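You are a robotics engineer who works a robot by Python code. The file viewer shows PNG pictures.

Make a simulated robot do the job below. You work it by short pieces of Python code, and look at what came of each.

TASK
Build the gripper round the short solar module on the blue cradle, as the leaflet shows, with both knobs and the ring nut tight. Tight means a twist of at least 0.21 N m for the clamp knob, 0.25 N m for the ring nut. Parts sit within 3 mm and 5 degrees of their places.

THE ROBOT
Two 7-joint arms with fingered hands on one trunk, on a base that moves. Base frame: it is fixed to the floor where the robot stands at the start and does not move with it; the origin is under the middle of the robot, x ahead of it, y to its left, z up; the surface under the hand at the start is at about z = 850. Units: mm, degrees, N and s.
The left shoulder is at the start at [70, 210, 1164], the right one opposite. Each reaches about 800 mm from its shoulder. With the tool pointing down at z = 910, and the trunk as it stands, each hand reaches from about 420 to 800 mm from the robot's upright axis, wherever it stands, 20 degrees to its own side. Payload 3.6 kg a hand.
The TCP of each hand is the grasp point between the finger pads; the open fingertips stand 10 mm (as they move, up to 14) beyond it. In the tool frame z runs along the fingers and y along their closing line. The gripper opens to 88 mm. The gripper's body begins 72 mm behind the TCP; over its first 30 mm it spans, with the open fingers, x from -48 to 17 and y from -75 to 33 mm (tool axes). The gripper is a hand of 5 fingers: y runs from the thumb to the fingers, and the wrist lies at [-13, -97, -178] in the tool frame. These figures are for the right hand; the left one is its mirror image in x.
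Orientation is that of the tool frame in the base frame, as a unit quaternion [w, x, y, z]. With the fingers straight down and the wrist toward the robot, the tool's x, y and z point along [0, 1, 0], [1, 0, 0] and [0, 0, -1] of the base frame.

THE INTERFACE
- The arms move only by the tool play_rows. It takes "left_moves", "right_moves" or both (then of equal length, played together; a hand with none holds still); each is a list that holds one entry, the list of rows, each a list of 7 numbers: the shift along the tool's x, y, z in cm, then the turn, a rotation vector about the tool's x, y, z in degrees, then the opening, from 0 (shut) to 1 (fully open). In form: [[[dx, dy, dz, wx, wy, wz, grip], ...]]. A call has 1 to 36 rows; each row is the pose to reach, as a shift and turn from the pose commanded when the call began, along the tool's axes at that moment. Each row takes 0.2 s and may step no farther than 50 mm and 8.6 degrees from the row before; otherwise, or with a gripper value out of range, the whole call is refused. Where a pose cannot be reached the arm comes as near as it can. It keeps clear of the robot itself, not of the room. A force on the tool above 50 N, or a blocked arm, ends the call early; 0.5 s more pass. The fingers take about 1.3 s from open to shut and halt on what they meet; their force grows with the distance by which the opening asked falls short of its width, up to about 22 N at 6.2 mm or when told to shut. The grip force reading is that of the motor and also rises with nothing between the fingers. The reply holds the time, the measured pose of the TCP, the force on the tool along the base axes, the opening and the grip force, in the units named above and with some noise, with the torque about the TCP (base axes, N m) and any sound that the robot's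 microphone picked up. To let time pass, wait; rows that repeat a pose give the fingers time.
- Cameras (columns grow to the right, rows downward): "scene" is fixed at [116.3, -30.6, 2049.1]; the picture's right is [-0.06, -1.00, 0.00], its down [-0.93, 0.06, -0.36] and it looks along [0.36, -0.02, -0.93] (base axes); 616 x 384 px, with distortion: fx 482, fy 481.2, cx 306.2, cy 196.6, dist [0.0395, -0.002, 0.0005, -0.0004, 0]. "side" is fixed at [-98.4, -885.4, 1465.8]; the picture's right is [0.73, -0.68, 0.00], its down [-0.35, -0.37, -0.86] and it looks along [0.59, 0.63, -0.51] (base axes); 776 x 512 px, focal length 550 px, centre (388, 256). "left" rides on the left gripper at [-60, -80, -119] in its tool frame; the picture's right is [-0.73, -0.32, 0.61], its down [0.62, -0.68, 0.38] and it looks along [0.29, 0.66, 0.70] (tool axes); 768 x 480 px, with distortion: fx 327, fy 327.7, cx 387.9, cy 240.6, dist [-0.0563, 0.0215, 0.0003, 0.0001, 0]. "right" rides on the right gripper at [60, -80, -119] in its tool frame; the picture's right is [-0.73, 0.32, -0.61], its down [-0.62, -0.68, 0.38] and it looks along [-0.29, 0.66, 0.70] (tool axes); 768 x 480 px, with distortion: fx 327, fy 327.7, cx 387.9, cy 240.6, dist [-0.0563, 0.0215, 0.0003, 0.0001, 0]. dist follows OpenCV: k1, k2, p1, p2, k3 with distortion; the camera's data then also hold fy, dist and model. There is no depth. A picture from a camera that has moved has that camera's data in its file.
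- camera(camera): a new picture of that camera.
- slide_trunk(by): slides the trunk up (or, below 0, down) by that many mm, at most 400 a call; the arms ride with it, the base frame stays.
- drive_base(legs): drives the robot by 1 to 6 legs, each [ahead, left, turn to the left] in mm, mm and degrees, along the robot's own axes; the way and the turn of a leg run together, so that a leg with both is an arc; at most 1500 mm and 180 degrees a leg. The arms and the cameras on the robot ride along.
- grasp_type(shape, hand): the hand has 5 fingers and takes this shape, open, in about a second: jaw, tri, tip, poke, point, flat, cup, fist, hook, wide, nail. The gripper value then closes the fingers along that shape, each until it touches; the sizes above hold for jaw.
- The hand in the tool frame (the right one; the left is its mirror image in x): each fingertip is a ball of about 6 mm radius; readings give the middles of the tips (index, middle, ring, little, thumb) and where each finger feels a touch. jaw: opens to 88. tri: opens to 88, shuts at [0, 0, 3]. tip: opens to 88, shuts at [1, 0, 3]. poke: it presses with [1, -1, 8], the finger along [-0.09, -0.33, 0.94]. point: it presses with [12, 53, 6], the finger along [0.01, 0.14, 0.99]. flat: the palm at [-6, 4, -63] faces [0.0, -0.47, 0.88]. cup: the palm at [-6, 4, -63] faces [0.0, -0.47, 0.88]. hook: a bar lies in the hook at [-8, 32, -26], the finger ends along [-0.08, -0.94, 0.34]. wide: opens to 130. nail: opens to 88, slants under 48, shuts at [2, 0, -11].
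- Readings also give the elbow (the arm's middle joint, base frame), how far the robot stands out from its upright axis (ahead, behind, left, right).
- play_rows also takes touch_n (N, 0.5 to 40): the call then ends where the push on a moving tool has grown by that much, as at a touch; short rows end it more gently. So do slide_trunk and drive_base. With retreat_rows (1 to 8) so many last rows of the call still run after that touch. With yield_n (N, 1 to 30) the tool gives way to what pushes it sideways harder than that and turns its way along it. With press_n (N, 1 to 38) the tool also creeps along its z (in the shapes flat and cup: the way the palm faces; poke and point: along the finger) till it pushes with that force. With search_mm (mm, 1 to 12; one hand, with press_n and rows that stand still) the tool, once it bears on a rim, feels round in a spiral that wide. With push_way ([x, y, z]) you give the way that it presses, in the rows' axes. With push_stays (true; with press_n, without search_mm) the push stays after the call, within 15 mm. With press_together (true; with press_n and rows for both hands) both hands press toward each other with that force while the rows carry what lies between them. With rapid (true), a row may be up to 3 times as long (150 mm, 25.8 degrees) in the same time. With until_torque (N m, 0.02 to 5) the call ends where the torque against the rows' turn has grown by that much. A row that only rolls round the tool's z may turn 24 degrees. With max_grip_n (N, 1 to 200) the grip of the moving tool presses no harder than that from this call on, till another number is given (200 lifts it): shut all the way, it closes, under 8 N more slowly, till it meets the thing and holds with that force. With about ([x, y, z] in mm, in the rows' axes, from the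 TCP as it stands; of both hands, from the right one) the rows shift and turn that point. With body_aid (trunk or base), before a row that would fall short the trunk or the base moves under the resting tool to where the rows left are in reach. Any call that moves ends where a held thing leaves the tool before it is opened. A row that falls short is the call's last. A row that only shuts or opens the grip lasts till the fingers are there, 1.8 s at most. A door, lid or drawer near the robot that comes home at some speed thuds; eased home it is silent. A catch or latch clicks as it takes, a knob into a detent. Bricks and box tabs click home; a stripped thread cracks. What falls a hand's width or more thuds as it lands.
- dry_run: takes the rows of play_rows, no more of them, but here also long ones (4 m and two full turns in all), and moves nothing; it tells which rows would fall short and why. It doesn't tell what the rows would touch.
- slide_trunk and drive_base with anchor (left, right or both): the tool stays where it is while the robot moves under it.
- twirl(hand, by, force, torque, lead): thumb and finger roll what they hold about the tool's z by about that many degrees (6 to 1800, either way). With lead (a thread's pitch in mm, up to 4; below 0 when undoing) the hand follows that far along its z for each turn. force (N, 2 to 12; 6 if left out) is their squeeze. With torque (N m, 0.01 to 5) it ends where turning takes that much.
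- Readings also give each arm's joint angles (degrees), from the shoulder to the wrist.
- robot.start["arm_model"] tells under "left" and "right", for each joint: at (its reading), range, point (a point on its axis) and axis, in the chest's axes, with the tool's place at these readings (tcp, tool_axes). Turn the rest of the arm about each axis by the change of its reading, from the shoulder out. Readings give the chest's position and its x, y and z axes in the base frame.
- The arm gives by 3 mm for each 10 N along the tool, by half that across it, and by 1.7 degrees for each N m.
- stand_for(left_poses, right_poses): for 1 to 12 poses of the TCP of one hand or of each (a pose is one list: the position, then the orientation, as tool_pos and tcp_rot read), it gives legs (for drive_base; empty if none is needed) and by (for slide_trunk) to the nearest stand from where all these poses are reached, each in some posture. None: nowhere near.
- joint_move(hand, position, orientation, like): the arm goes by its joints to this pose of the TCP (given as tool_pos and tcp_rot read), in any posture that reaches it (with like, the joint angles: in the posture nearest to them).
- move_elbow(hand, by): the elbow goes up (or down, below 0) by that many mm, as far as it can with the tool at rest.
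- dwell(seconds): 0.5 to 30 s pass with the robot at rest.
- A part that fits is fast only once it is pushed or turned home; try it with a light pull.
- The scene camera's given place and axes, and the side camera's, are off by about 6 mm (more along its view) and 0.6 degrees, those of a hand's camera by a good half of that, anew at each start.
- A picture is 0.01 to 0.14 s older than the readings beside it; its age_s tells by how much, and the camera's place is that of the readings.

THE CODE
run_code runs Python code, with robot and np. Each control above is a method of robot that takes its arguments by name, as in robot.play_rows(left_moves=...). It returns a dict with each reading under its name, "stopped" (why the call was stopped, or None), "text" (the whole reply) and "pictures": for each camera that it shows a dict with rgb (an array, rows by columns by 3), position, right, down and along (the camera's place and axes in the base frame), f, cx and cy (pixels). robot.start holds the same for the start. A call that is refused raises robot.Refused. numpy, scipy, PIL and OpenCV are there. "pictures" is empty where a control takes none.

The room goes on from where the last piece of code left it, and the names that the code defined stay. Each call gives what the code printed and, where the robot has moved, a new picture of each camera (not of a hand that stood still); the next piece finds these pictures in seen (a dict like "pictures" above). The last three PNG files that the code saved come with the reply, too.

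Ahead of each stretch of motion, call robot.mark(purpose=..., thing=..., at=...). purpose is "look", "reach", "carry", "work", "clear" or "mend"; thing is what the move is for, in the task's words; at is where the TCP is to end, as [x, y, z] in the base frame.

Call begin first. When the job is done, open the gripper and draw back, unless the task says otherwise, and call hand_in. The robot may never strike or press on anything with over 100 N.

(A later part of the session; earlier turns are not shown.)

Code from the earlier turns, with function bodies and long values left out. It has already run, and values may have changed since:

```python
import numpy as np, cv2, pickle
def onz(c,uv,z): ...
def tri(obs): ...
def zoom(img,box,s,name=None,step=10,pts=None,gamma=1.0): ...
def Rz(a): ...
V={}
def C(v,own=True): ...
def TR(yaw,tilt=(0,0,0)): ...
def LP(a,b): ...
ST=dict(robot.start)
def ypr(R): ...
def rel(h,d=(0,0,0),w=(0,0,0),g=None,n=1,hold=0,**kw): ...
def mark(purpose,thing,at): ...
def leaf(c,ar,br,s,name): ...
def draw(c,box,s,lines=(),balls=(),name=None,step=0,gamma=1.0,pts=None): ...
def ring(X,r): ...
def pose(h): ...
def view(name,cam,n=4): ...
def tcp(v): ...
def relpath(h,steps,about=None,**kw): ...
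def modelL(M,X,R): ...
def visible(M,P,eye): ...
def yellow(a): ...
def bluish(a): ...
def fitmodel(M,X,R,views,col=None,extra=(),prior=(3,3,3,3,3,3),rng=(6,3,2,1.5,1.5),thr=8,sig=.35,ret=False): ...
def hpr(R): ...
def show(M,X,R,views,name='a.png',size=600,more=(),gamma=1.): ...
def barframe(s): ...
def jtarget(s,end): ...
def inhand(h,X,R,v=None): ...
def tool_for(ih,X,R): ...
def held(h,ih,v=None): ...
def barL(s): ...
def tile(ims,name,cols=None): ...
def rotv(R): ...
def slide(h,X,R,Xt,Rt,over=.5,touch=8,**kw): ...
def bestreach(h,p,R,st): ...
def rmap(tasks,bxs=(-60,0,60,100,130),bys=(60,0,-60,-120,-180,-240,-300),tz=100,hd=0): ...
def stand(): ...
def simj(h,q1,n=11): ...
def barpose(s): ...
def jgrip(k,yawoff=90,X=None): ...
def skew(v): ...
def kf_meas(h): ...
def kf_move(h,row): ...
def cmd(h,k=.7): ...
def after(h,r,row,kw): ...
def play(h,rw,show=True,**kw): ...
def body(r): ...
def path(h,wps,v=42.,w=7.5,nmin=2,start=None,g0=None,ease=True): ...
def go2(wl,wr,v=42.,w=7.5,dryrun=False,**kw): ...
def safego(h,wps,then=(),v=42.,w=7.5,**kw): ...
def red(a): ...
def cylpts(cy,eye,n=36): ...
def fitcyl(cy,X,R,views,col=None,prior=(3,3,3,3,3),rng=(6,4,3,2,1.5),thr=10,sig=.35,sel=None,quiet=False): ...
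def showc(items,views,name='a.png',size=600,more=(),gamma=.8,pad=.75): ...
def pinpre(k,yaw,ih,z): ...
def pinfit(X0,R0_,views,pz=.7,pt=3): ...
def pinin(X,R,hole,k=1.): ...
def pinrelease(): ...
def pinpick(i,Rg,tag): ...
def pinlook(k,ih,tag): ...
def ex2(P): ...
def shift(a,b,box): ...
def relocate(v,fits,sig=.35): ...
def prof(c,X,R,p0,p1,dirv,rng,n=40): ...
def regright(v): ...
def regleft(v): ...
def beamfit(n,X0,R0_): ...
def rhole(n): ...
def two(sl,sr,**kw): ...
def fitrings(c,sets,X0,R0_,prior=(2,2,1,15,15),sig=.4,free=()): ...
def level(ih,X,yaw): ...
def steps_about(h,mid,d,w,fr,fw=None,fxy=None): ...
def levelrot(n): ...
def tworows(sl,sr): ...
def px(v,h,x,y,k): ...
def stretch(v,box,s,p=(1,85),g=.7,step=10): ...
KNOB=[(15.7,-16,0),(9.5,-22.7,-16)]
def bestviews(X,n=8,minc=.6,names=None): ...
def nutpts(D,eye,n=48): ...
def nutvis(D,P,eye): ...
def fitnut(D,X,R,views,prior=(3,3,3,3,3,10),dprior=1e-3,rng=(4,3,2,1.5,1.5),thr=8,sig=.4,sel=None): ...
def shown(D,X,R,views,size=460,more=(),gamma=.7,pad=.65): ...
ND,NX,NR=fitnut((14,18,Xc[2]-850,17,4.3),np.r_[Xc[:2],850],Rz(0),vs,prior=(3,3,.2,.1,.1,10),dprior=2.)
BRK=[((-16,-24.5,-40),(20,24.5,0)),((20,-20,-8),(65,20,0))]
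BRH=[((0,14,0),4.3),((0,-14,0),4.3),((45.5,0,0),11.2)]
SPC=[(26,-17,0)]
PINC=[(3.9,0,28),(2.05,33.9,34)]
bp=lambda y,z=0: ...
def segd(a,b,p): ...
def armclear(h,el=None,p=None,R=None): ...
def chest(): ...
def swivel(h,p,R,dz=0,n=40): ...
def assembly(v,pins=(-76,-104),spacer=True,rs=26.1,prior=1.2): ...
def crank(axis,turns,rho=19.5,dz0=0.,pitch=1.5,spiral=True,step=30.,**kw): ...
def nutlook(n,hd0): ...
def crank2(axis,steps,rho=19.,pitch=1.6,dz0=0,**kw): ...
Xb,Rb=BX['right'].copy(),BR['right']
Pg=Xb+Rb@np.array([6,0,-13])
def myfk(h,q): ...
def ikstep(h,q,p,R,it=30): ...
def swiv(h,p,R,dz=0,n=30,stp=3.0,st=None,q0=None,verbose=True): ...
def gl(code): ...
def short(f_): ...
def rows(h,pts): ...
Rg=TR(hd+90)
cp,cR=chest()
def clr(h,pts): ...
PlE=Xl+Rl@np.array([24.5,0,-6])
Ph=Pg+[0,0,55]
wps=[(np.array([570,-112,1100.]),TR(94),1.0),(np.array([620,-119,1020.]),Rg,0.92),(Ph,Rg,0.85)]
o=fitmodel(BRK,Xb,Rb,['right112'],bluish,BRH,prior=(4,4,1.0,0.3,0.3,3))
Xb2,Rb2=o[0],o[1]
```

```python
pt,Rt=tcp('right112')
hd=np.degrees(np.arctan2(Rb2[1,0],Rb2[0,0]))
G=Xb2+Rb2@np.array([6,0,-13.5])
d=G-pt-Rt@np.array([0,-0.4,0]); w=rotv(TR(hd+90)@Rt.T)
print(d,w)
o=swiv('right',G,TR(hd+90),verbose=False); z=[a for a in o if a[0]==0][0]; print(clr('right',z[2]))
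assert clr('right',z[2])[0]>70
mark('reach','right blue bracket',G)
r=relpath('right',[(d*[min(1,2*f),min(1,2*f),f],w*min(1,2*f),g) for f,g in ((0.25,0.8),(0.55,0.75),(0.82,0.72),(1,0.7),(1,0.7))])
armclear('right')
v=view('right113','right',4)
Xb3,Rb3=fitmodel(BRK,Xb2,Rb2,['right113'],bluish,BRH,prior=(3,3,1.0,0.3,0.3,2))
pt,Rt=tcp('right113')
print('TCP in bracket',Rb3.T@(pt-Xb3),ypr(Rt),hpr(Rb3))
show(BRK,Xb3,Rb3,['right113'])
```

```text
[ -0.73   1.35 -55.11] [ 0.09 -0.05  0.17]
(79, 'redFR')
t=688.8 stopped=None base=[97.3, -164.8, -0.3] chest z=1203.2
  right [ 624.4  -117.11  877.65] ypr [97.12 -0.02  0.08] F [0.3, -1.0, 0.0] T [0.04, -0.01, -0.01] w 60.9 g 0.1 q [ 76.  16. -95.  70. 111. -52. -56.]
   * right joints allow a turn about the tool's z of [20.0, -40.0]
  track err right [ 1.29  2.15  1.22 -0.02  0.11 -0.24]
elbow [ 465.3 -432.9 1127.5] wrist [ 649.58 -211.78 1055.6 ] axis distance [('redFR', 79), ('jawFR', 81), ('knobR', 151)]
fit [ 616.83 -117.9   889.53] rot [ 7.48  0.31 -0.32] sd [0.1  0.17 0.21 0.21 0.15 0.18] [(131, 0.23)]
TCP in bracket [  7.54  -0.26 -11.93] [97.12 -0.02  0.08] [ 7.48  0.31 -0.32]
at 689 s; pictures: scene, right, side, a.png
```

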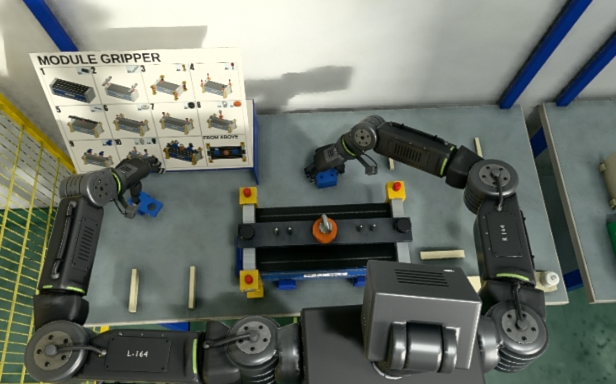

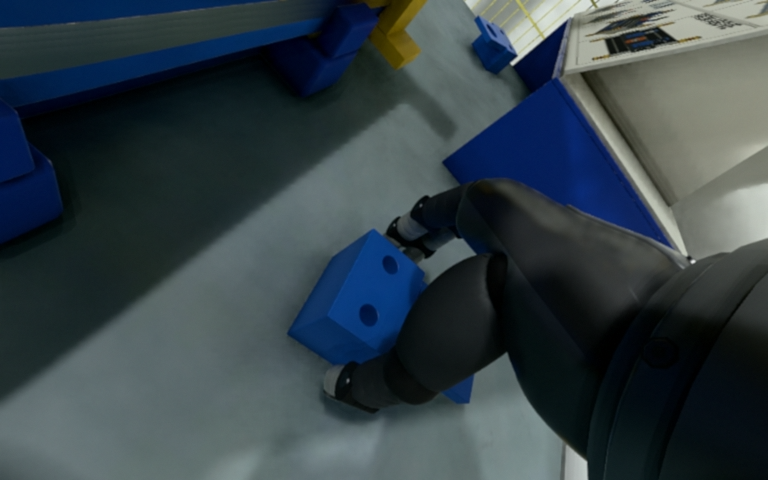

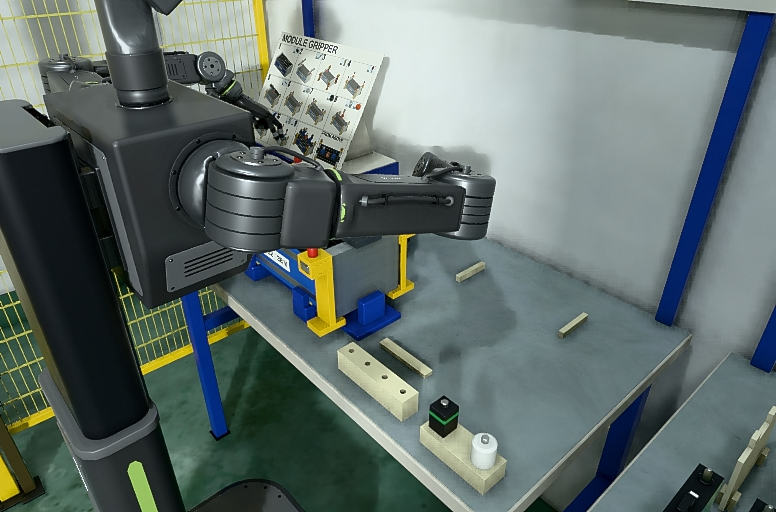

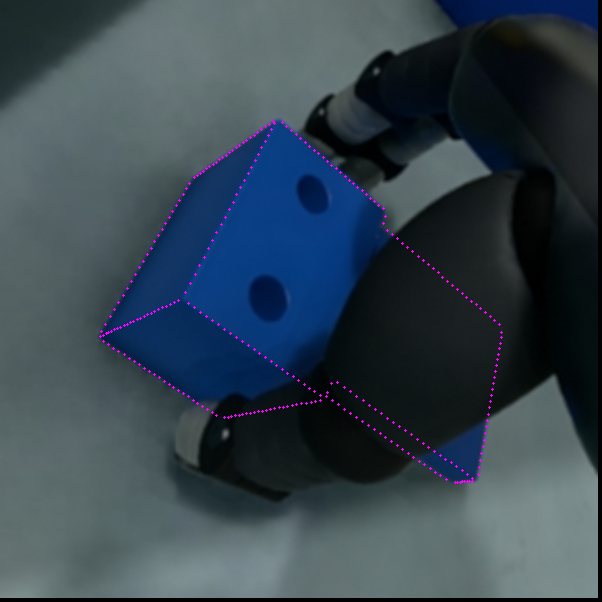

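```python
p,R=pose('right')
mark('reach','right blue bracket',p)
r=rel('right',g=0.0,hold=1,max_grip_n=12)
print(ST['right_touch'],ST['right_width'],ST['right_grasp_force'],ST['right_ft_force'])
assert 44<ST['right_width']<52
v=view('right114','right',3)
Xb4,Rb4=fitmodel(BRK,Xb3,Rb3,['right114'],bluish,BRH,prior=(3,3,1.0,0.5,0.5,3))
ihR=inhand('right',Xb4,Rb4,'right114'); print(ihR)
Tb=bp(-90,40); RTb=Rz(-1.2)
Pp,Rp=tool_for(ihR,Tb+[0,0,44],RTb); print(Pp,ypr(Rp))
p,R=pose('right')
wps=[(p+[0,0,40],R),(p+[-4,-6,150],R),(np.array([570,-160,1092.]),Rp),(np.array([490,-181,1104.]),Rp),(Pp,Rp)]
mark('carry','right blue bracket',Pp-[0,0,44])
r=safego('right',wps,then=[(Pp-[0,0,46],Rp)])
armclear('right')
v=view('right115','right',4)
Xh,Rh=held('right',ihR,'right115')
Xb5,Rb5=fitmodel(BRK,Xh,Rh,['right115'],bluish,BRH,prior=(2,2,2,3,3,3))
show(BRK,Xb5,Rb5,['right115'])
```

```text
t=690.7 stopped=None base=[97.3, -164.8, -0.3] chest z=1203.2
  right [ 624.4  -117.29  877.68] ypr [97.12  0.05  0.08] F [1.0, 0.0, -0.7] T [-0.01, 0.0, -0.01] w 44.6 g 12.1 q [ 76.  16. -95.  70. 111. -52. -56.]
   * right_mean force [0.04, 0.24, 0.02]
   * right_touch [[6.9, 25.2, 3.9], [-7.8, 25.5, 2.9], None, None, [-0.5, -24.3, 3.2]]
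   * right joints allow a turn about the tool's z of [20.0, -40.0]
  track err right [ 0.87  1.22  0.83 -0.1   0.08 -0.16]
[[6.9, 25.2, 3.9], [-7.8, 25.5, 2.9], None, None, [-0.5, -24.3, 3.2]] 44.6 12.1 [1.0, 0.0, -0.7]
fit [ 616.86 -118.5   889.53] rot [ 7.03  0.45 -0.36] sd [0.1  0.16 0.21 0.24 0.16 0.18] [(133, 0.23)]
(array([  7.65,  -0.28, -11.84]), array([[-1.  , -0.  ,  0.01],
       [-0.  ,  1.  , -0.01],
       [-0.01, -0.01, -1.  ]]))
[ 429.67 -183.51 1099.7 ] [88.89  0.45  0.49]
t=693.6 stopped=None base=[97.3, -164.8, -0.3] chest z=1200.6
  right [ 429.17 -185.92 1097.48] ypr [89.18  0.38  0.45] F [-0.4, -0.4, -2.7] T [0.0, 0.01, -0.03] w 44.5 g 12.0 q [109.  45. -93. 133. 109. -52.  -3.]
   * right_touch [[7.5, 24.5, 4.2], [-6.8, 25.1, 3.5], None, None, [0.4, -25.1, 2.8]]
   * right joints allow a turn about the tool's z of [40.0, -90.0]
  track err right [-0.27 -1.94 -1.14  0.05 -0.03  0.26]
elbow [ 393.9 -572.8 1274.3] wrist [ 442.19 -281.94 1276.02] axis distance [('knobR', 222), ('pinR2', 231), ('pinR1', 243)]
fit [ 421.83 -186.17 1109.1 ] rot [-0.65  0.48 -0.02] sd [0.12 0.15 0.24 0.29 0.17 0.15] [(135, 0.21)]
at 694 s; pictures: scene, right, side, a.png
```

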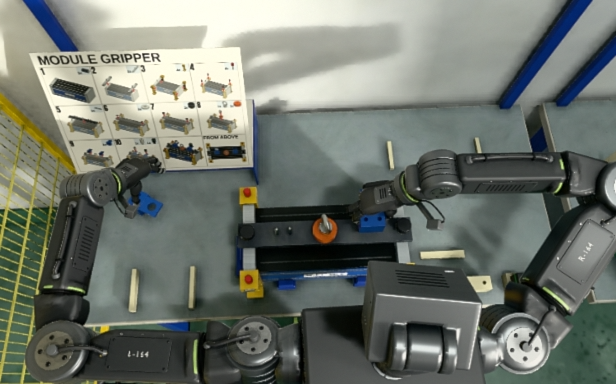

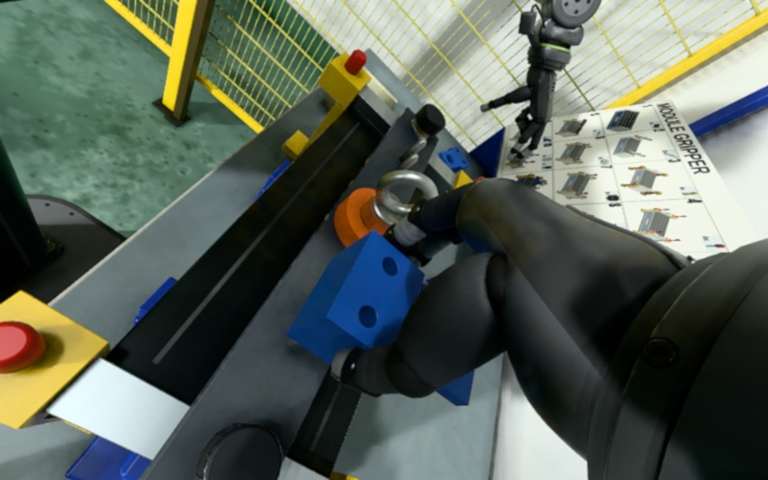

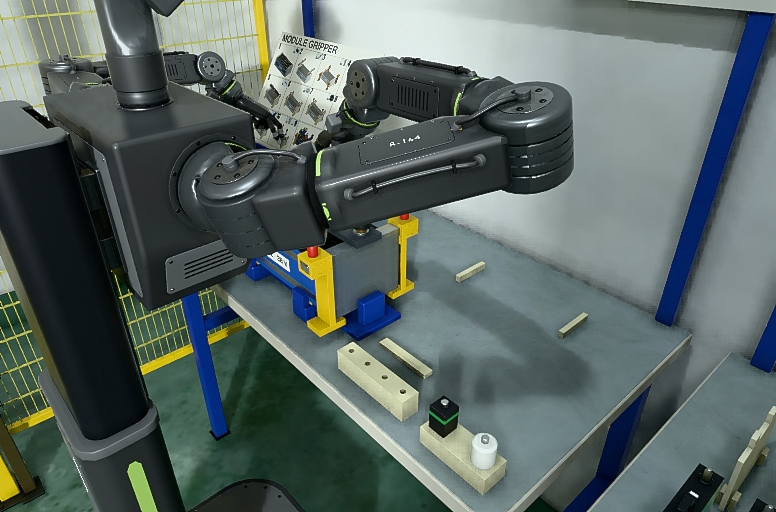

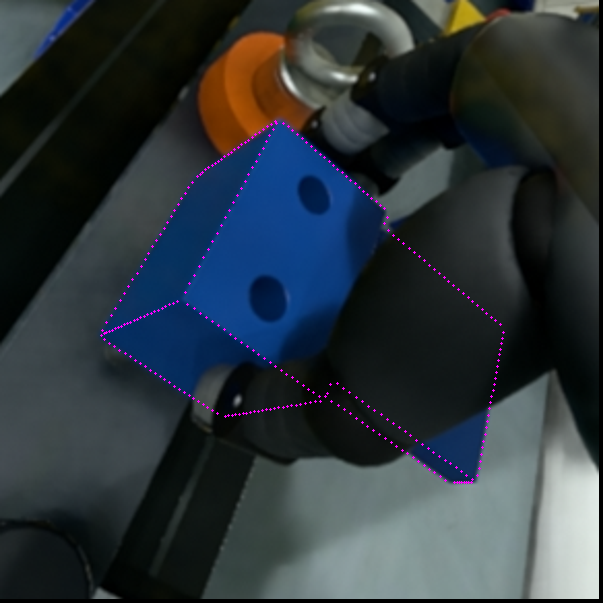

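```python
print(PINC, SPC, KNOB)
def pinfitv(n,y,sh=np.zeros(3)):
    o=fitcyl(PINC,bp(y,0)+sh,np.eye(3),[n],prior=(3,3,0.02,0.02,0.02),quiet=True)
    return o
for n in ('right106','right107'):
    D_,Xn,Rn=fitnut(ND,np.array([424.85,-92.6,1045.8]),Rz(15.8),[n],prior=(2,2,0.02,0.1,0.1,5))
    for y in (104,76,-76,-104):
        o=pinfitv(n,y,np.array([1,1,0]))
        print(n,y,np.round(o[0],2),'rel nut',np.round(Rz(1.2)@(o[0]-Xn),2))
short(assembly)
```

```text
[(3.9, 0, 28), (2.05, 33.9, 34)] [(26, -17, 0)] [(15.7, -16, 0), (9.5, -22.7, -16)]
nut [ 425.15  -92.79 1045.8 ] [15.9  -0.01 -0.  ] D [13.91 17.51 36.52 16.99  4.26] sd [0.15 0.09 0.02 0.1  0.1  0.4 ] [120]
right106 104 [ 427.62   11.   1027.6 ] rel nut [  0.29 103.82 -18.2 ]
right106 76 [ 426.85  -16.98 1027.6 ] rel nut [  0.11  75.83 -18.2 ]
right106 -76 [ 423.26 -168.61 1027.6 ] rel nut [ -0.3  -75.85 -18.2 ]
right106 -104 [ 422.45 -196.65 1027.6 ] rel nut [  -0.53 -103.9   -18.2 ]
nut [ 425.33  -93.17 1045.8 ] [16.08 -0.02 -0.01] D [13.91 17.51 36.52 16.99  4.26] sd [0.13 0.08 0.02 0.09 0.1  0.34] [122]
right107 104 [ 427.74   10.54 1027.6 ] rel nut [  0.24 103.74 -18.2 ]
right107 76 [ 426.94  -17.42 1027.6 ] rel nut [  0.03  75.77 -18.2 ]
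right107 -76 [ 423.39 -169.12 1027.6 ] rel nut [ -0.35 -75.97 -18.2 ]
right107 -104 [ 422.85 -197.   1027.6 ] rel nut [  -0.3  -103.86  -18.2 ]
--- assembly
MAKE_CELL:prior MAKE_CELL:c MAKE_CELL:ob LGLOBAL:C + NULL LFAST:v CALL: SDEREF:c LFAST:spacer TO_BOOL: POP_JUMP_IF_FALSE:to L1 LGLOBAL:fitcyl + NULL LFAST:rs LCONST:-17 LCONST:0 BUILD_TUPLE: BUILD_LIST: LGLOBAL:SC BUILD_LIST: LCONST:(0, 0, 12.6) LIST_EXTEND: BINARY_OP:- LGLOBAL:I3 LFAST:v BUILD_LIST: LCONST:<code object <lambda> at 0x7efcd872f3c0, file "code160", line 3> MAKE_FUNCTION: LCONST:(4, 4, 0.02, 0.02, 0.02) LCONST:(6, 4, 2, 1.5) LCONST:('col', 'prior', 'rng') CALL_KW: JUMP_FORWARD:to L2 LCONST:(None, None) UNPACK_SEQUENCE: SFAST_SFAST:Xs, _ LFAST:spacer TO_BOOL: POP_JUMP_IF_FALSE:to L3 LGLOBAL:SC BUILD_LIST: LCONST:(0, 0, 12.6) LIST_EXTEND: BINARY_OP:- LGLOBAL:proj + NULL LDEREF:c LFAST:Xs CALL: LCONST:0 BINARY_SUBSCR: LCONST:0.3 BUILD_TUPLE: BUILD_LIST: JUMP_FORWARD:to L4 BUILD_LIST: SDEREF:ob LFAST:pins GET_ITER: FOR_ITER:to L6 SFAST:y LGLOBAL:circ + NULL LDEREF:c LGLOBAL:bp + NULL LFAST:y LCONST:34 CALL: LCONST:2.1 LCONST:2.5 LCONST:-1 LCONST:True LCONST:0.8 LCONST:('fixr', 'dr') CALL_KW: SFAST:o LDEREF:ob LATTR:append + NULL|self LGLOBAL:bp + NULL LFAST:y LCONST:34 CALL: LFAST:o LCONST:3 BINARY_SUBSCR: LCONST:0.3 BUILD_TUPLE: CALL: LGLOBAL:print + NULL LFAST_LFAST:y, o LCONST:0 BINARY_SUBSCR: LGLOBAL:bp + NULL LFAST:y LCONST:34 CALL: BINARY_OP:- LFAST:o LCONST:2 BINARY_SUBSCR: CALL: JUMP_BACKWARD:to L5 END_FOR: LGLOBAL:least_squares + NULL LFAST:c LFAST:ob LFAST:prior BUILD_TUPLE: LCONST:<code object <lambda> at 0x7efcd89fde30, file "code160", line 7> MAKE_FUNCTION: SET_FUNCTION_ATTRIBUTE:closure LGLOBAL:np LATTR:zeros + NULL|self LCONST:3 CALL: CALL: SFAST:o LGLOBAL:print + NULL LCONST:'shift' LFAST:o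 LATTR:x LCONST:'res' LFAST:o LATTR:fun LCONST:None LCONST:-3 BINARY_SLICE: LCONST:0.3 BINARY_OP:* LCONST:'sd' LGLOBAL:np LATTR:sqrt + NULL|self LGLOBAL:np LATTR:diag + NULL|self LGLOBAL:np LATTR:linalg LATTR:inv + NULL|self LFAST:o LATTR:jac LATTR:T LFAST:o LATTR:jac BINARY_OP:@ CALL: CALL: CALL: CALL: LFAST:o LATTR:x RETURN_VALUE:
at 694 s; pictures: none, as the robot has not moved
```

```python
n='right115'
D_,Xn,Rn=fitnut(ND,np.array([424.85,-93.5,1045.8]),Rz(14),[n],prior=(3,3,0.02,0.1,0.1,3))
D_,Xn2,Rn2=fitnut(ND,np.array([424.85,-93.5,1045.8]),Rz(14),[n],prior=(3,3,2,0.1,0.1,3))
Xk,Rk=fitcyl(KNOB[:1],np.array([421.0,-261.0,1055.5]),np.eye(3),[n],prior=(3,3,0.02,0.02,0.02))
ims=shown(ND,Xn,Rn,[n],size=500)
c=C(n)
im2=draw(c,(150,380,330,480),4,lines=[ring(Xk,15.7)],gamma=0.5)
im3=stretch(n,(260,300,340,380),6)
tile(ims+[im2,im3],'a.png',2)
print('knob rel nut',Rz(1.4)@(Xk-Xn))
```

```text
nut [ 425.17  -92.35 1045.8 ] [14.72  0.   -0.01] D [13.91 17.51 36.52 16.99  4.26] sd [0.13 0.16 0.02 0.1  0.1  0.97] [146]
nut [ 424.96  -93.23 1046.58] [14.89  0.01 -0.01] D [13.91 17.51 36.52 16.99  4.26] sd [0.22 0.64 0.56 0.1  0.1  0.99] [144]
cyl [ 422.32 -260.51 1055.5 ] tilt [-0. -0.] sd [0.13 0.1  0.02 0.02 0.02] [(37, 0.24)]
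knob rel nut [   1.26 -168.18    9.7 ]
at 694 s; pictures: a.png
```

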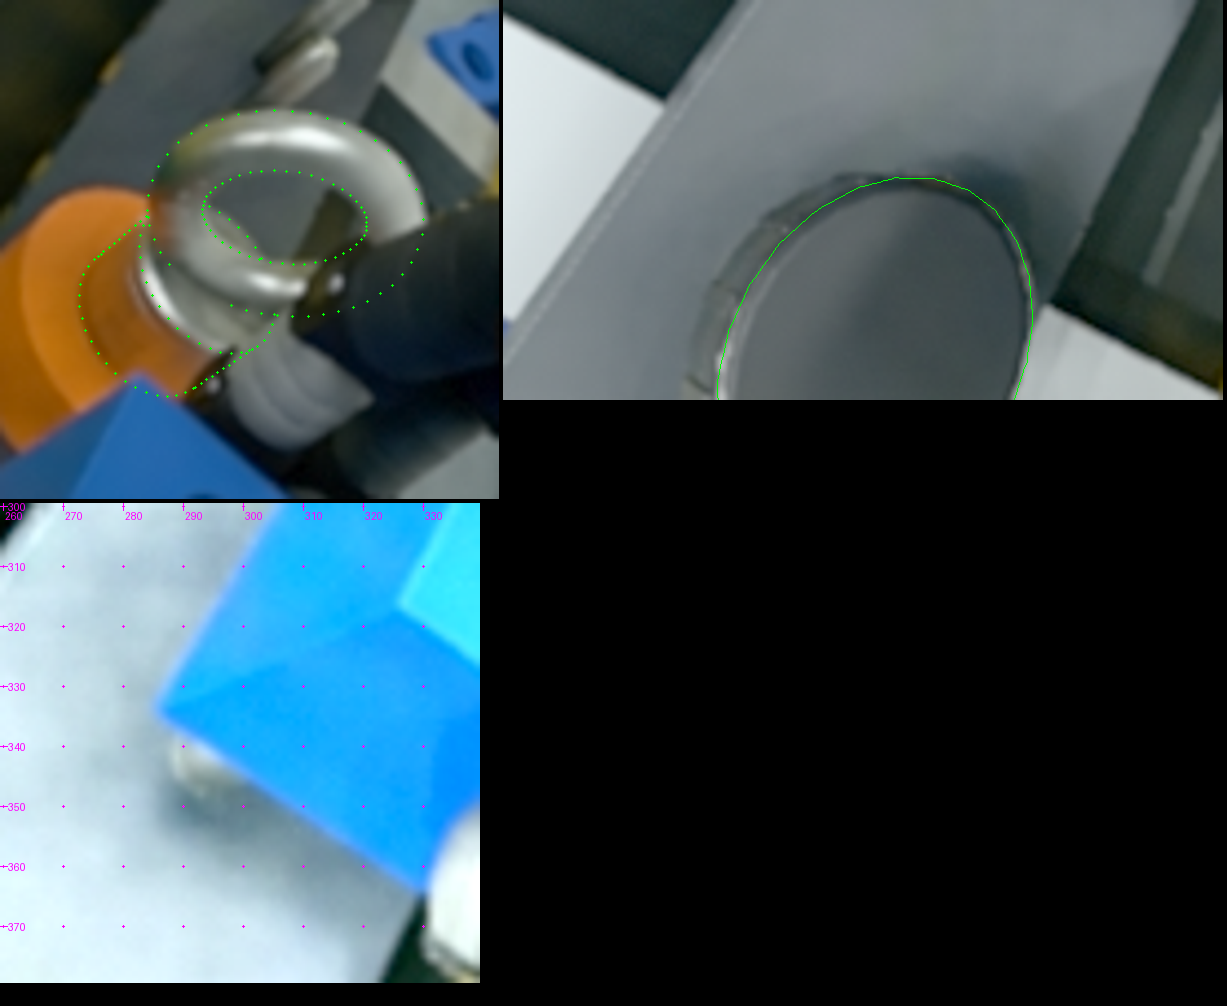

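```python
def brk_corr(h,Xb_,Rb_,nut,y,zb,hd=-1.4):
    bot=Xb_+Rb_@np.array([0,0,-40.])
    tgt=nut+Rz(hd)@np.array([0,y,0]); tgt[2]=zb
    return bot,tgt-bot,rotv(Rz(hd)@Rb_.T)
nutp=np.array([425.1,-92.5,1045.8])
bot,d,w=brk_corr('right',Xb5,Rb5,nutp,-90,1064.0); print(bot,d,w)
mid=bot-tcp('right115')[0]+pose('right')[0]
r=relpath('right',steps_about('right',mid,d,w,[0.4,0.8,1,1],fxy=[0.6,1,1,1]),touch_n=4)
n='right116'; v=view(n,'right',4)
Xh,Rh=held('right',inhand('right',Xb5,Rb5,'right115'),n)
Xb6,Rb6=fitmodel(BRK,Xh,Rh,[n],bluish,BRH,prior=(1,1,1,1,1,1))
D_,Xn,Rn=fitnut(ND,nutp,Rz(14.5),[n],prior=(3,3,0.5,0.1,0.1,2))
Xk,Rk=fitcyl(KNOB[:1],np.array([422.3,-260.5,1055.5]),np.eye(3),[n],prior=(3,3,0.02,0.02,0.02))
print(brk_corr('right',Xb6,Rb6,Xn,-90,1061.6))
```

```text
[ 421.85 -185.83 1069.1 ] [ 1.05  3.36 -5.1 ] [-0.48  0.03 -0.75]
t=694.5 stopped=None base=[97.3, -164.8, -0.3] chest z=1200.6
  right [ 429.65 -181.61 1093.1 ] ypr [88.41  0.93  0.62] F [0.7, -0.2, -2.2] T [0.02, -0.03, 0.01] w 44.5 g 12.4 q [109.  44. -94. 132. 108. -52.  -1.]
   * right_touch [[6.7, 24.6, 4.7], [-7.3, 25.1, 2.6], None, None, [-0.6, -25.1, 3.4]]
   * right joints allow a turn about the tool's z of [40.0, -90.0]
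  track err right [-0.83 -0.41 -0.22 -0.04  0.15  0.16]
fit [ 422.34 -181.65 1104.73] rot [-1.42 -0.12  0.17] sd [0.12 0.14 0.23 0.27 0.17 0.15] [(135, 0.21)]
nut [ 425.24  -92.79 1045.9 ] [15.21  0.   -0.01] D [13.91 17.51 36.52 16.99  4.26] sd [0.17 0.44 0.37 0.1  0.1  0.84] [135]
cyl [ 422.44 -260.27 1055.5 ] tilt [-0. -0.] sd [0.17 0.2  0.02 0.02 0.02] [(28, 0.28)]
(array([ 422.22, -181.73, 1064.73]), array([ 0.81, -1.03, -3.13]), array([ 0.12, -0.17,  0.02]))
at 695 s; pictures: scene, right, side
```

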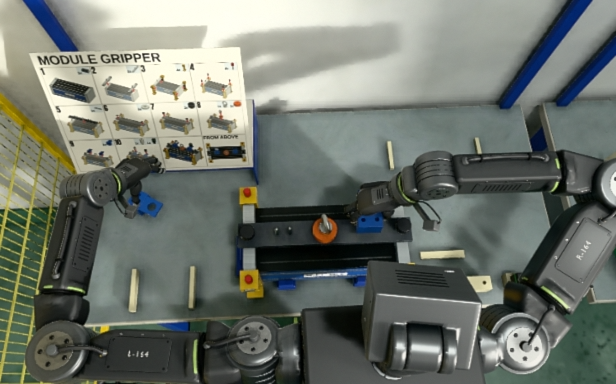

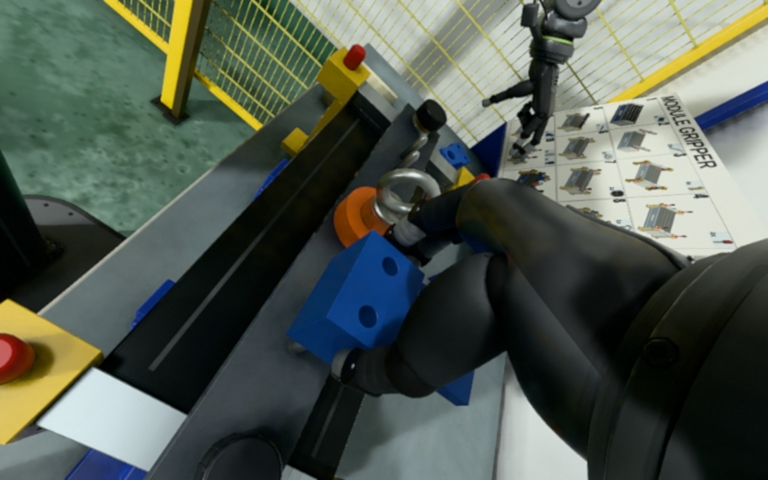

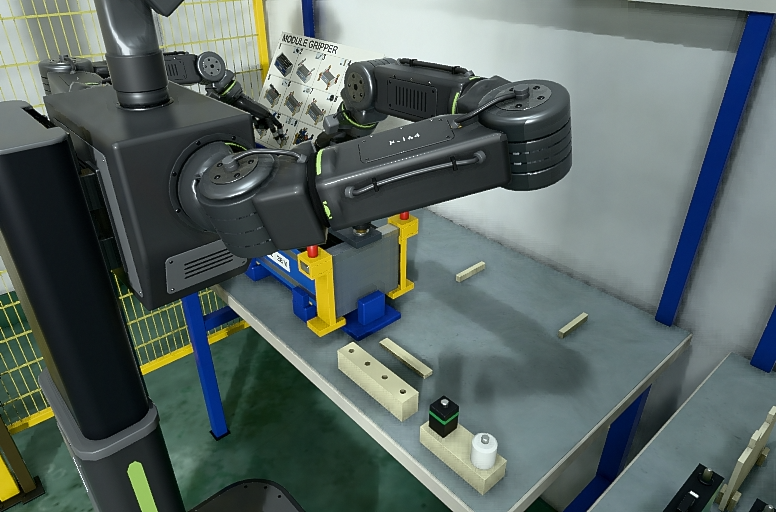

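```python
p,R=pose('right')
d=np.array([0.7,-0.75,-40.0])
fr=[0.05,0.12,0.2,0.3,0.42,0.54,0.66,0.78,0.88,0.95,1.0]
r=relpath('right',[(d*[1,1,f],(0.1,-0.15,0)) for f in fr],touch_n=5)
n='right117'; v=view(n,'right',4)
Xh,Rh=held('right',inhand('right',Xb6,Rb6,'right116'),n)
Xb7,Rb7=fitmodel(BRK,Xh,Rh,[n],bluish,BRH,prior=(2,2,2,2,2,2))
show(BRK,Xb7,Rb7,[n])
```

```text
t=697.1 stopped=None base=[97.3, -164.8, -0.3] chest z=1200.7
  right [ 431.17 -182.72 1055.49] ypr [88.33  0.64  0.21] F [-1.2, -1.2, 2.6] T [0.05, 0.0, 0.0] w 44.5 g 12.5 q [104.  44. -98. 134. 100. -48.  -0.]
   * right_touch [[6.9, 25.6, 3.6], [-7.2, 26.2, 2.8], None, None, [1.1, -25.3, 2.6]]
   * right joints allow a turn about the tool's z of [30.0, -120.0]
  track err right [ 0.06 -0.68  0.75  0.15 -0.16  0.04]
fit [ 422.95 -183.2  1067.73] rot [-2.34  0.35 -0.4 ] sd [0.11 0.13 0.21 0.21 0.14 0.15] [(143, 0.22)]
at 697 s; pictures: scene, right, side, a.png
```

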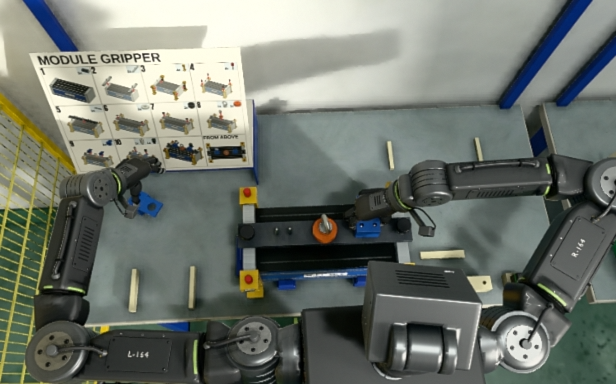

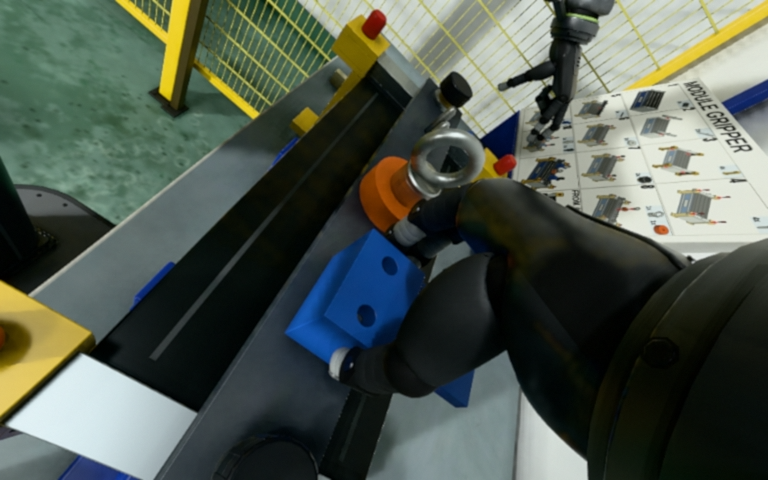

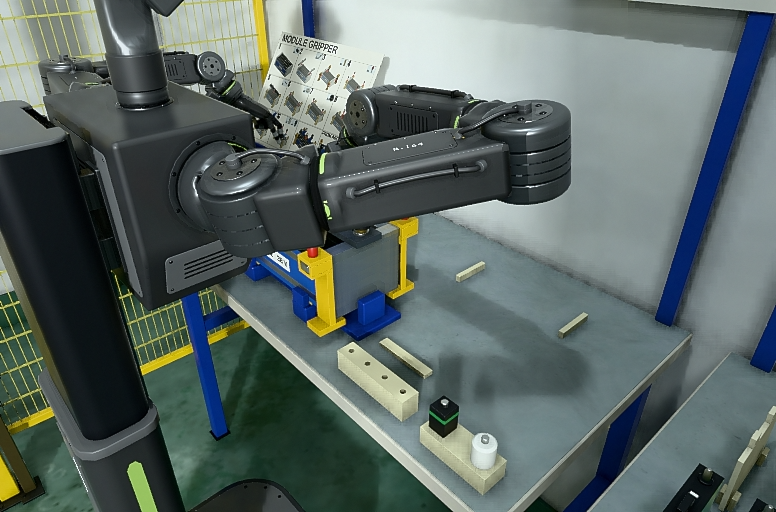

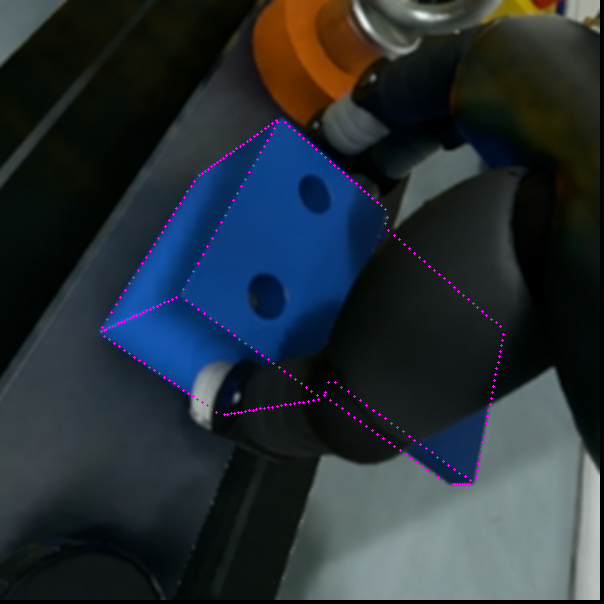

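```python
view('side118','side',3); view('scene118','scene',3)
cs=C('side118'); cc=C('scene118')
print('leg foot',onz(cs,(218,436),0))
print('tri leg top', tri([(cs,(187,300)),(cc,(172,326))]) if False else '')
c=C('right117')
for uv in ((0,184),(40,190),(80,207),(113,232),(60,262)):
    print(uv,[np.round(onz(c,uv,z)) for z in (100,200,280)])
for uv in ((192,510),(215,494),(240,488),(270,494),(288,510)):
    print(uv,[np.round(onz(cs,uv,z)) for z in (100,200,280)])
a=zoom(V['side118']['rgb'],(400,380,520,500),7)
b=zoom(V['scene118']['rgb'],(130,290,230,350),8)
tile([a,b],'a.png',2)
print(bestviews(np.array([312,-590,910.]),12))
```

```text
leg foot [351.98 437.81   0.  ]
tri leg top 
(0, 184) [array([-176.,   43.,  100.]), array([-125.,   16.,  200.]), array([-85.,  -7., 280.])]
(40, 190) [array([-119.,   80.,  100.]), array([-74.,  49., 200.]), array([-38.,  24., 280.])]
(80, 207) [array([-32.,  97., 100.]), array([  5.,  65., 200.]), array([ 35.,  38., 280.])]
(113, 232) [array([ 68.,  88., 100.]), array([ 96.,  56., 200.]), array([119.,  30., 280.])]
(60, 262) [array([ 44., -43., 100.]), array([ 74., -63., 200.]), array([ 98., -79., 280.])]
(192, 510) [array([146., 163., 100.]), array([128.,  86., 200.]), array([114.,  25., 280.])]
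(215, 494) [array([216., 166., 100.]), array([193.,  89., 200.]), array([175.,  27., 280.])]
(240, 488) [array([277., 135., 100.]), array([250.,  60., 200.]), array([228.,   1., 280.])]
(270, 494) [array([329.,  61., 100.]), array([298.,  -9., 200.]), array([273., -64., 280.])]
(288, 510) [array([338., -15., 100.]), array([306., -79., 200.]), array([ 281., -130.,  280.])]
[(1.36, 'side0', array([464., 429.]), 48), (1.36, 'side1', array([464., 429.]), 48), (1.36, 'side2', array([464., 429.]), 48), (1.36, 'side3', array([464., 429.]), 48), (1.36, 'side4', array([464., 429.]), 48), (1.36, 'side5', array([464., 429.]), 48), (1.36, 'side6', array([464., 429.]), 48), (1.36, 'side7', array([464., 429.]), 48), (1.36, 'side8', array([464., 429.]), 48), (1.36, 'side9', array([464., 429.]), 48), (1.36, 'side10', array([464., 429.]), 48), (1.36, 'side11', array([464., 429.]), 48)]
at 697 s; pictures: a.png
```

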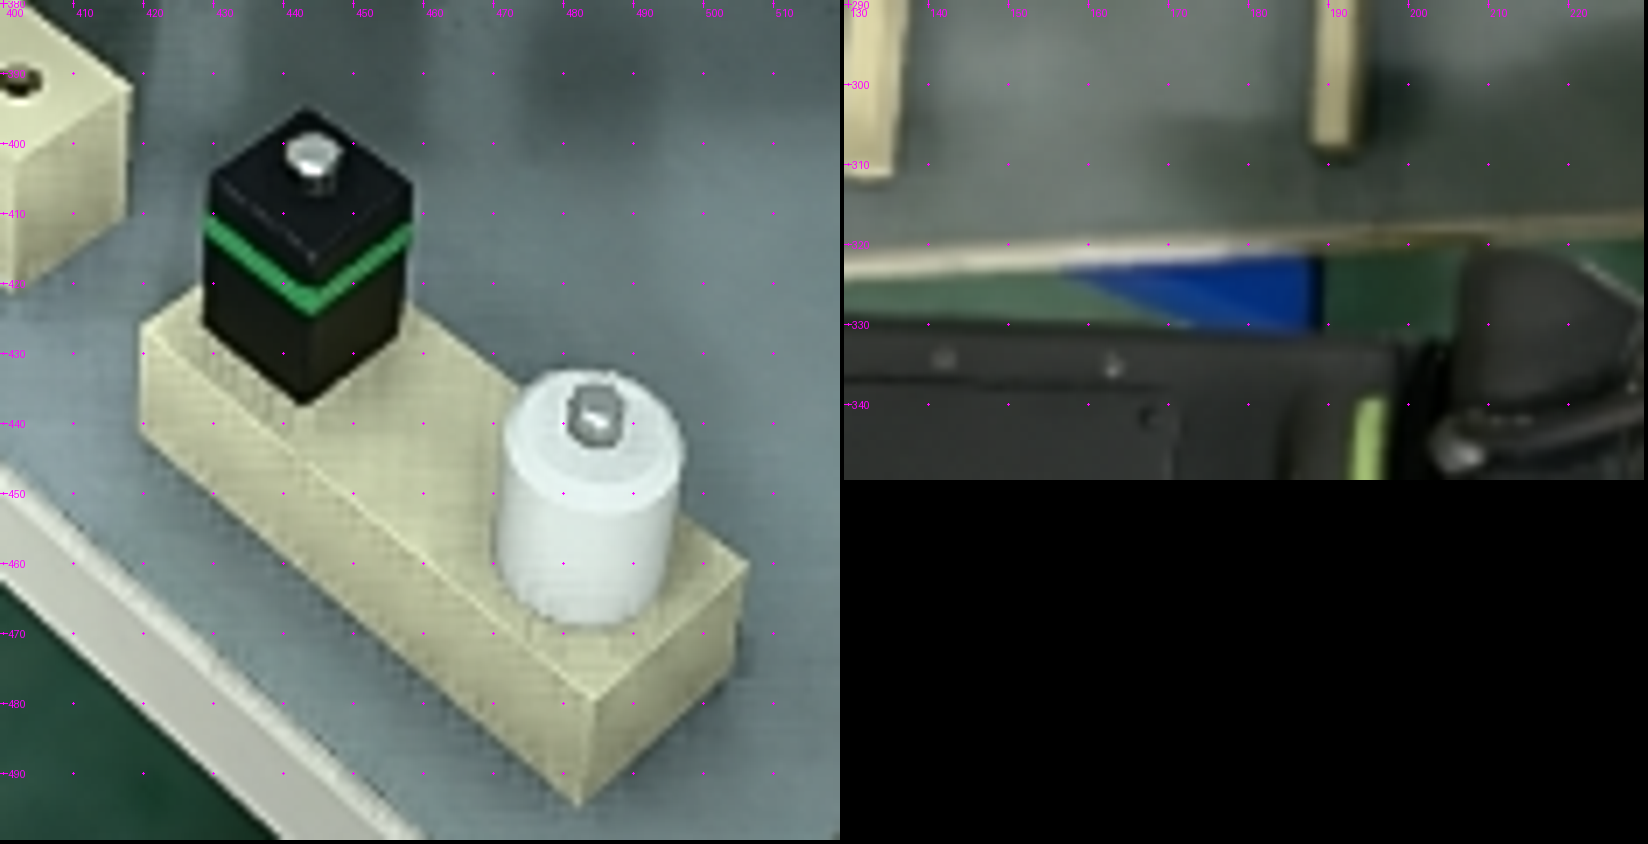

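```python
res_=[]
for roll in (0,6,12):
  for by in (40,80,120):
    for bh in (0,-10,-20):
      for bx in (100,):
        s_=(bx,by,bh,37)
        m=[round(bestreach(h,p,R,s_)[0]) for h,p,R in (('left',PlE,TR(-119.4,(0,roll,0))),('left',bp(90,40)+[24.5,0,-6],TR(-1,(0,roll,0))),('left',bp(90,40)+[24.5,0,40],TR(-1,(0,roll,0))))]
        res_.append((min(m),roll,s_,m))
for a in sorted(res_,reverse=True)[:12]: print(a)
```

```text
(10, 0, (100, 120, -20, 37), [12, 11, 10])
(9, 12, (100, 40, -10, 37), [11, 11, 9])
(9, 6, (100, 120, -10, 37), [12, 11, 9])
(9, 6, (100, 120, -20, 37), [17, 10, 9])
(9, 6, (100, 80, -10, 37), [9, 11, 10])
(9, 6, (100, 80, -20, 37), [15, 11, 9])
(8, 12, (100, 80, -10, 37), [12, 10, 8])
(8, 0, (100, 120, -10, 37), [8, 12, 11])
(7, 12, (100, 120, -10, 37), [15, 8, 7])
(7, 12, (100, 120, -20, 37), [24, 9, 7])
(7, 12, (100, 80, 0, 37), [10, 7, 9])
(7, 12, (100, 80, -20, 37), [21, 9, 7])
at 697 s; pictures: none, as the robot has not moved
```

```python
for s_ in ((100,45,-10,37),(100,60,-15,37),(100,80,-20,37)):
    print(s_,[round(bestreach(h,p,R,s_)[0]) for h,p,R in (('left',PlE,TR(-119.4,(0,12,0))),('left',bp(90,40)+[24.5,0,-6],TR(-1,(0,12,0))),('left',bp(90,40)+[24.5,0,40],TR(-1,(0,12,0))))])
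    for nm,P in (('Sq',np.array([312,-560,905.])),('Sw',np.array([312,-625,905.])),('Pq',bp(-90,40)+[45,0,25]),('Pw',bp(90,40)+[45,0,25])):
        print('  ',nm,[(yaw,round(bestreach('right',P,TR(yaw),s_)[0])) for yaw in (-90,-60,-30,0,30,60,90)])
```

```text
(100, 45, -10, 37) [11, 10, 9]
   Sq [(-90, 13), (-60, 25), (-30, 31), (0, 34), (30, 28), (60, 9), (90, -99)]
   Sw [(-90, 20), (-60, 38), (-30, 37), (0, 37), (30, 17), (60, -99), (90, -99)]
   Pq [(-90, 3), (-60, 4), (-30, 3), (0, 2), (30, 8), (60, 18), (90, 9)]
   Pw [(-90, -99), (-60, 5), (-30, 11), (0, 12), (30, 11), (60, 17), (90, 21)]
(100, 60, -15, 37) [15, 10, 8]
   Sq [(-90, 8), (-60, 29), (-30, 36), (0, 43), (30, 25), (60, 4), (90, -99)]
   Sw [(-90, 15), (-60, 41), (-30, 43), (0, 30), (30, 15), (60, -99), (90, -99)]
   Pq [(-90, 3), (-60, 5), (-30, 5), (0, 6), (30, 12), (60, 18), (90, 8)]
   Pw [(-90, -99), (-60, 6), (-30, 11), (0, 14), (30, 14), (60, 21), (90, 19)]
(100, 80, -20, 37) [21, 9, 7]
   Sq [(-90, 6), (-60, 31), (-30, 42), (0, 42), (30, 22), (60, -99), (90, -99)]
   Sw [(-90, 13), (-60, 37), (-30, 39), (0, 29), (30, 6), (60, -99), (90, -99)]
   Pq [(-90, 3), (-60, 6), (-30, 7), (0, 11), (30, 18), (60, 17), (90, 7)]
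   Pw [(-90, -99), (-60, 6), (-30, 12), (0, 16), (30, 17), (60, 24), (90, 18)]
at 697 s; pictures: none, as the robot has not moved
```

```python
p,R=pose('right')
mark('clear','right blue bracket',p+[0,0,50])
r=relpath('right',[((0,0,0),(0,0,0),0.68),((0,0,14),(0,0,0),0.7),((0,-2,36),(0,0,0),0.72),((0,-6,54),(0,0,0),0.72)])
n='right119'; v=view(n,'right',4)
Xb8,Rb8=fitmodel(BRK,Xb7,Rb7,[n],bluish,BRH,prior=(2,2,2,2,2,2))
D_,Xn,Rn=fitnut(ND,nutp,Rz(14.5),[n],prior=(3,3,0.5,0.1,0.1,2))
print('bracket rel nut',Rz(1.4)@(Xb8-Xn))
show(BRK,Xb8,Rb8,[n])
b0=np.array(ST['robot x, y, heading']); bB=np.array([100,45,-10.])
def pre(P,yaw):
    q=Rz(b0[2]-bB[2])@(np.array(P,float)-[bB[0],bB[1],0])+[b0[0],b0[1],0]
    return q,yaw+b0[2]-bB[2]
PL,yL=pre([PlE[0],PlE[1],985],-119.4); PR,yR=pre([312,-530,1050],0)
print(PL,yL,PR,yR)
wl=[(PL,TR(yL,(0,12,0)),1.0)]
wr=[(np.array([428,-300,1135.]),TR(72),0.7),(np.array([415,-520,1110.]),TR(38),0.7),(PR,TR(yR),0.7)]
r=go2(wl,wr,dryrun=True)
```

```text
t=700.1 stopped=None base=[97.3, -164.8, -0.3] chest z=1200.6
  right [ 431.76 -189.35 1107.84] ypr [88.31  0.75  0.29] F [0.0, -0.3, 0.3] T [-0.01, 0.01, 0.0] w 64.4 g 0.0 q [109.  46. -91. 132. 110. -54.  -3.]
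   * right joints allow a turn about the tool's z of [180.0, -80.0]
  track err right [ 0.53 -1.24 -0.28  0.   -0.03  0.01]
fit [ 424.14 -183.99 1067.77] rot [-2.69  0.14 -0.08] sd [0.14 0.17 0.38 0.23 0.2  0.21] [(168, 0.2)]
nut [ 426.01  -94.03 1045.99] [15.32 -0.01 -0.02] D [13.91 17.51 36.52 16.99  4.26] sd [0.16 0.41 0.38 0.1  0.1  0.85] [149]
bracket rel nut [  0.33 -89.99  21.78]
[510.28 212.83 985.  ] -109.7 [ 403.15 -695.86 1050.  ] 9.7
15 every row is in reach
left fingertips at the last pose, as now bent (base frame): [[488.0, 169.0, 981.0], [501.0, 162.0, 983.0], [523.0, 214.0, 1036.0], [530.0, 212.0, 1042.0], [528.0, 259.0, 984.0]]
right fingertips at the last pose, as now bent (base frame): [[439.0, -682.0, 1043.0], [442.0, -696.0, 1044.0], [401.0, -717.0, 1094.0], [402.0, -727.0, 1099.0], [366.0, -702.0, 1044.0]]
at 700 s; pictures: scene, right, side, a.png
```

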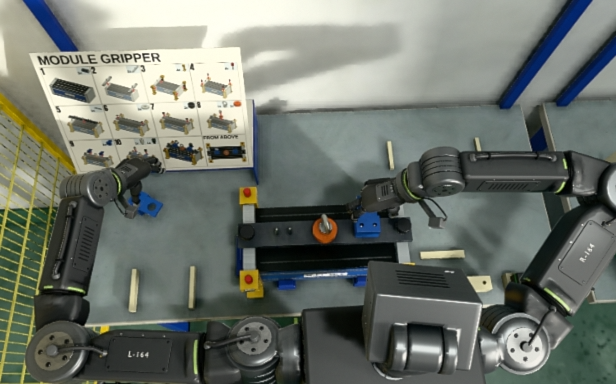

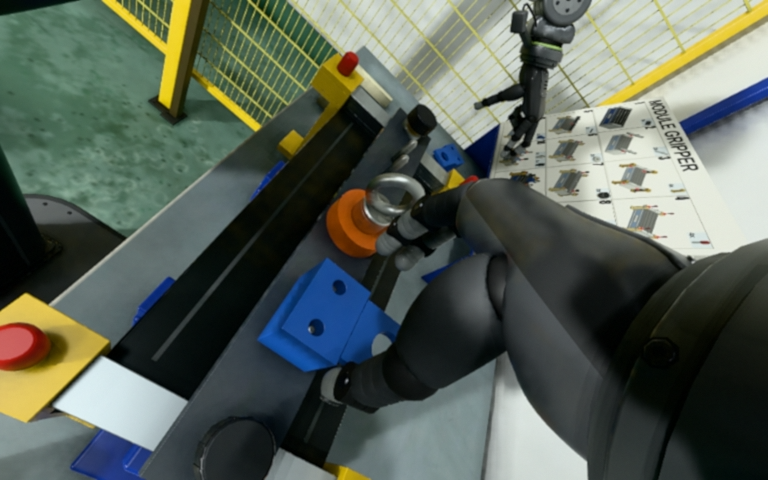

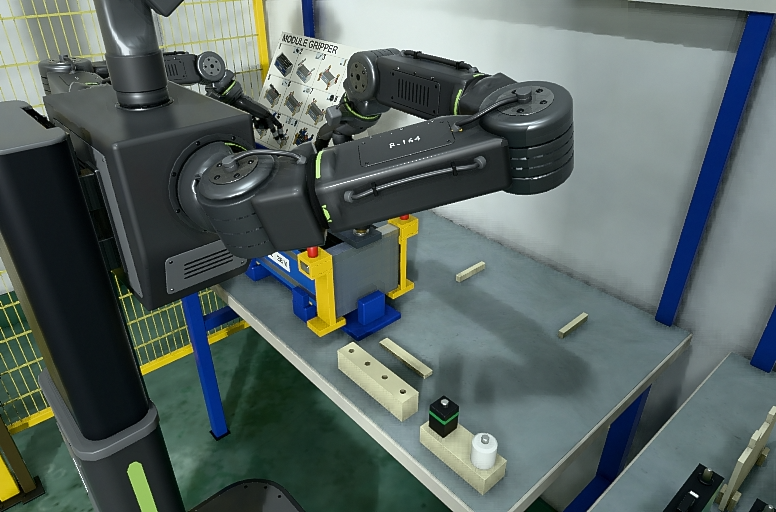

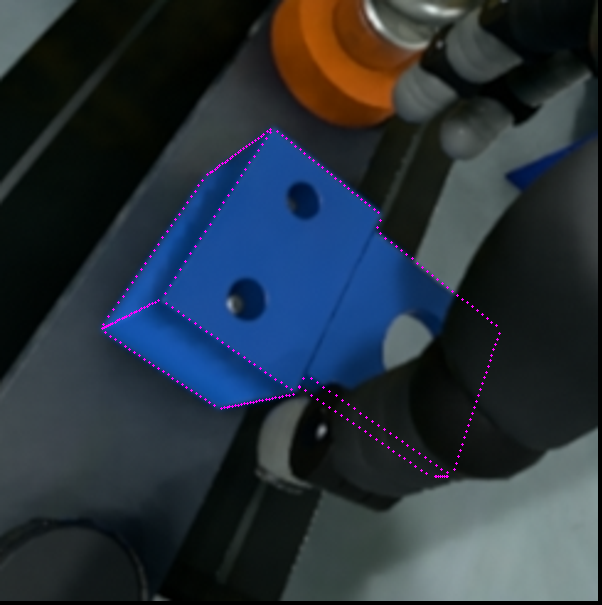

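```python
mark('reach','left blue bracket',PlE)
r=go2(wl,wr)
print(ST['left_elbow'],ST['right_elbow'])
view('right120','right',3)
b0=np.array(ST['robot x, y, heading'])
dl=Rz(-b0[2])@np.array([bB[0]-b0[0],bB[1]-b0[1],0]); dh=bB[2]-b0[2]
leg=Rz(-dh/2)@dl*(np.radians(dh/2)/np.sin(np.radians(dh/2)))
print(dl,leg,dh)
```

```text
t=704.3 stopped=None base=[97.3, -164.8, -0.3] chest z=1199.5
  left [509.79 211.06 984.29] ypr [-109.68    0.07   12.01] F [0.8, -1.1, -0.2] T [0.02, -0.01, 0.04] w 87.0 g 0.0 q [  66.   84.  -71.   98.  126.  -81. -105.]
  right [ 402.79 -694.16 1048.57] ypr [ 9.84 -0.02  0.17] F [-0.9, -0.4, 0.8] T [-0.04, 0.0, 0.01] w 63.1 g 0.1 q [ 94. 123. -87. 114. 104. -62. -22.]
   * left joints allow a turn about the tool's z of [0.0, -80.0]
   * right joints allow a turn about the tool's z of [190.0, -50.0]
  track err left [-0.49 -1.78 -0.71  0.06 -0.03  0.02]
  track err right [-0.21  1.41 -1.49  0.18 -0.    0.14]
[230.2, 345.6, 1184.9] [29.1, -651.4, 1190.8]
[  1.6  209.81   0.  ] [-16.16 209.45   0.  ] -9.7
at 704 s; pictures: scene, right, left, side
```

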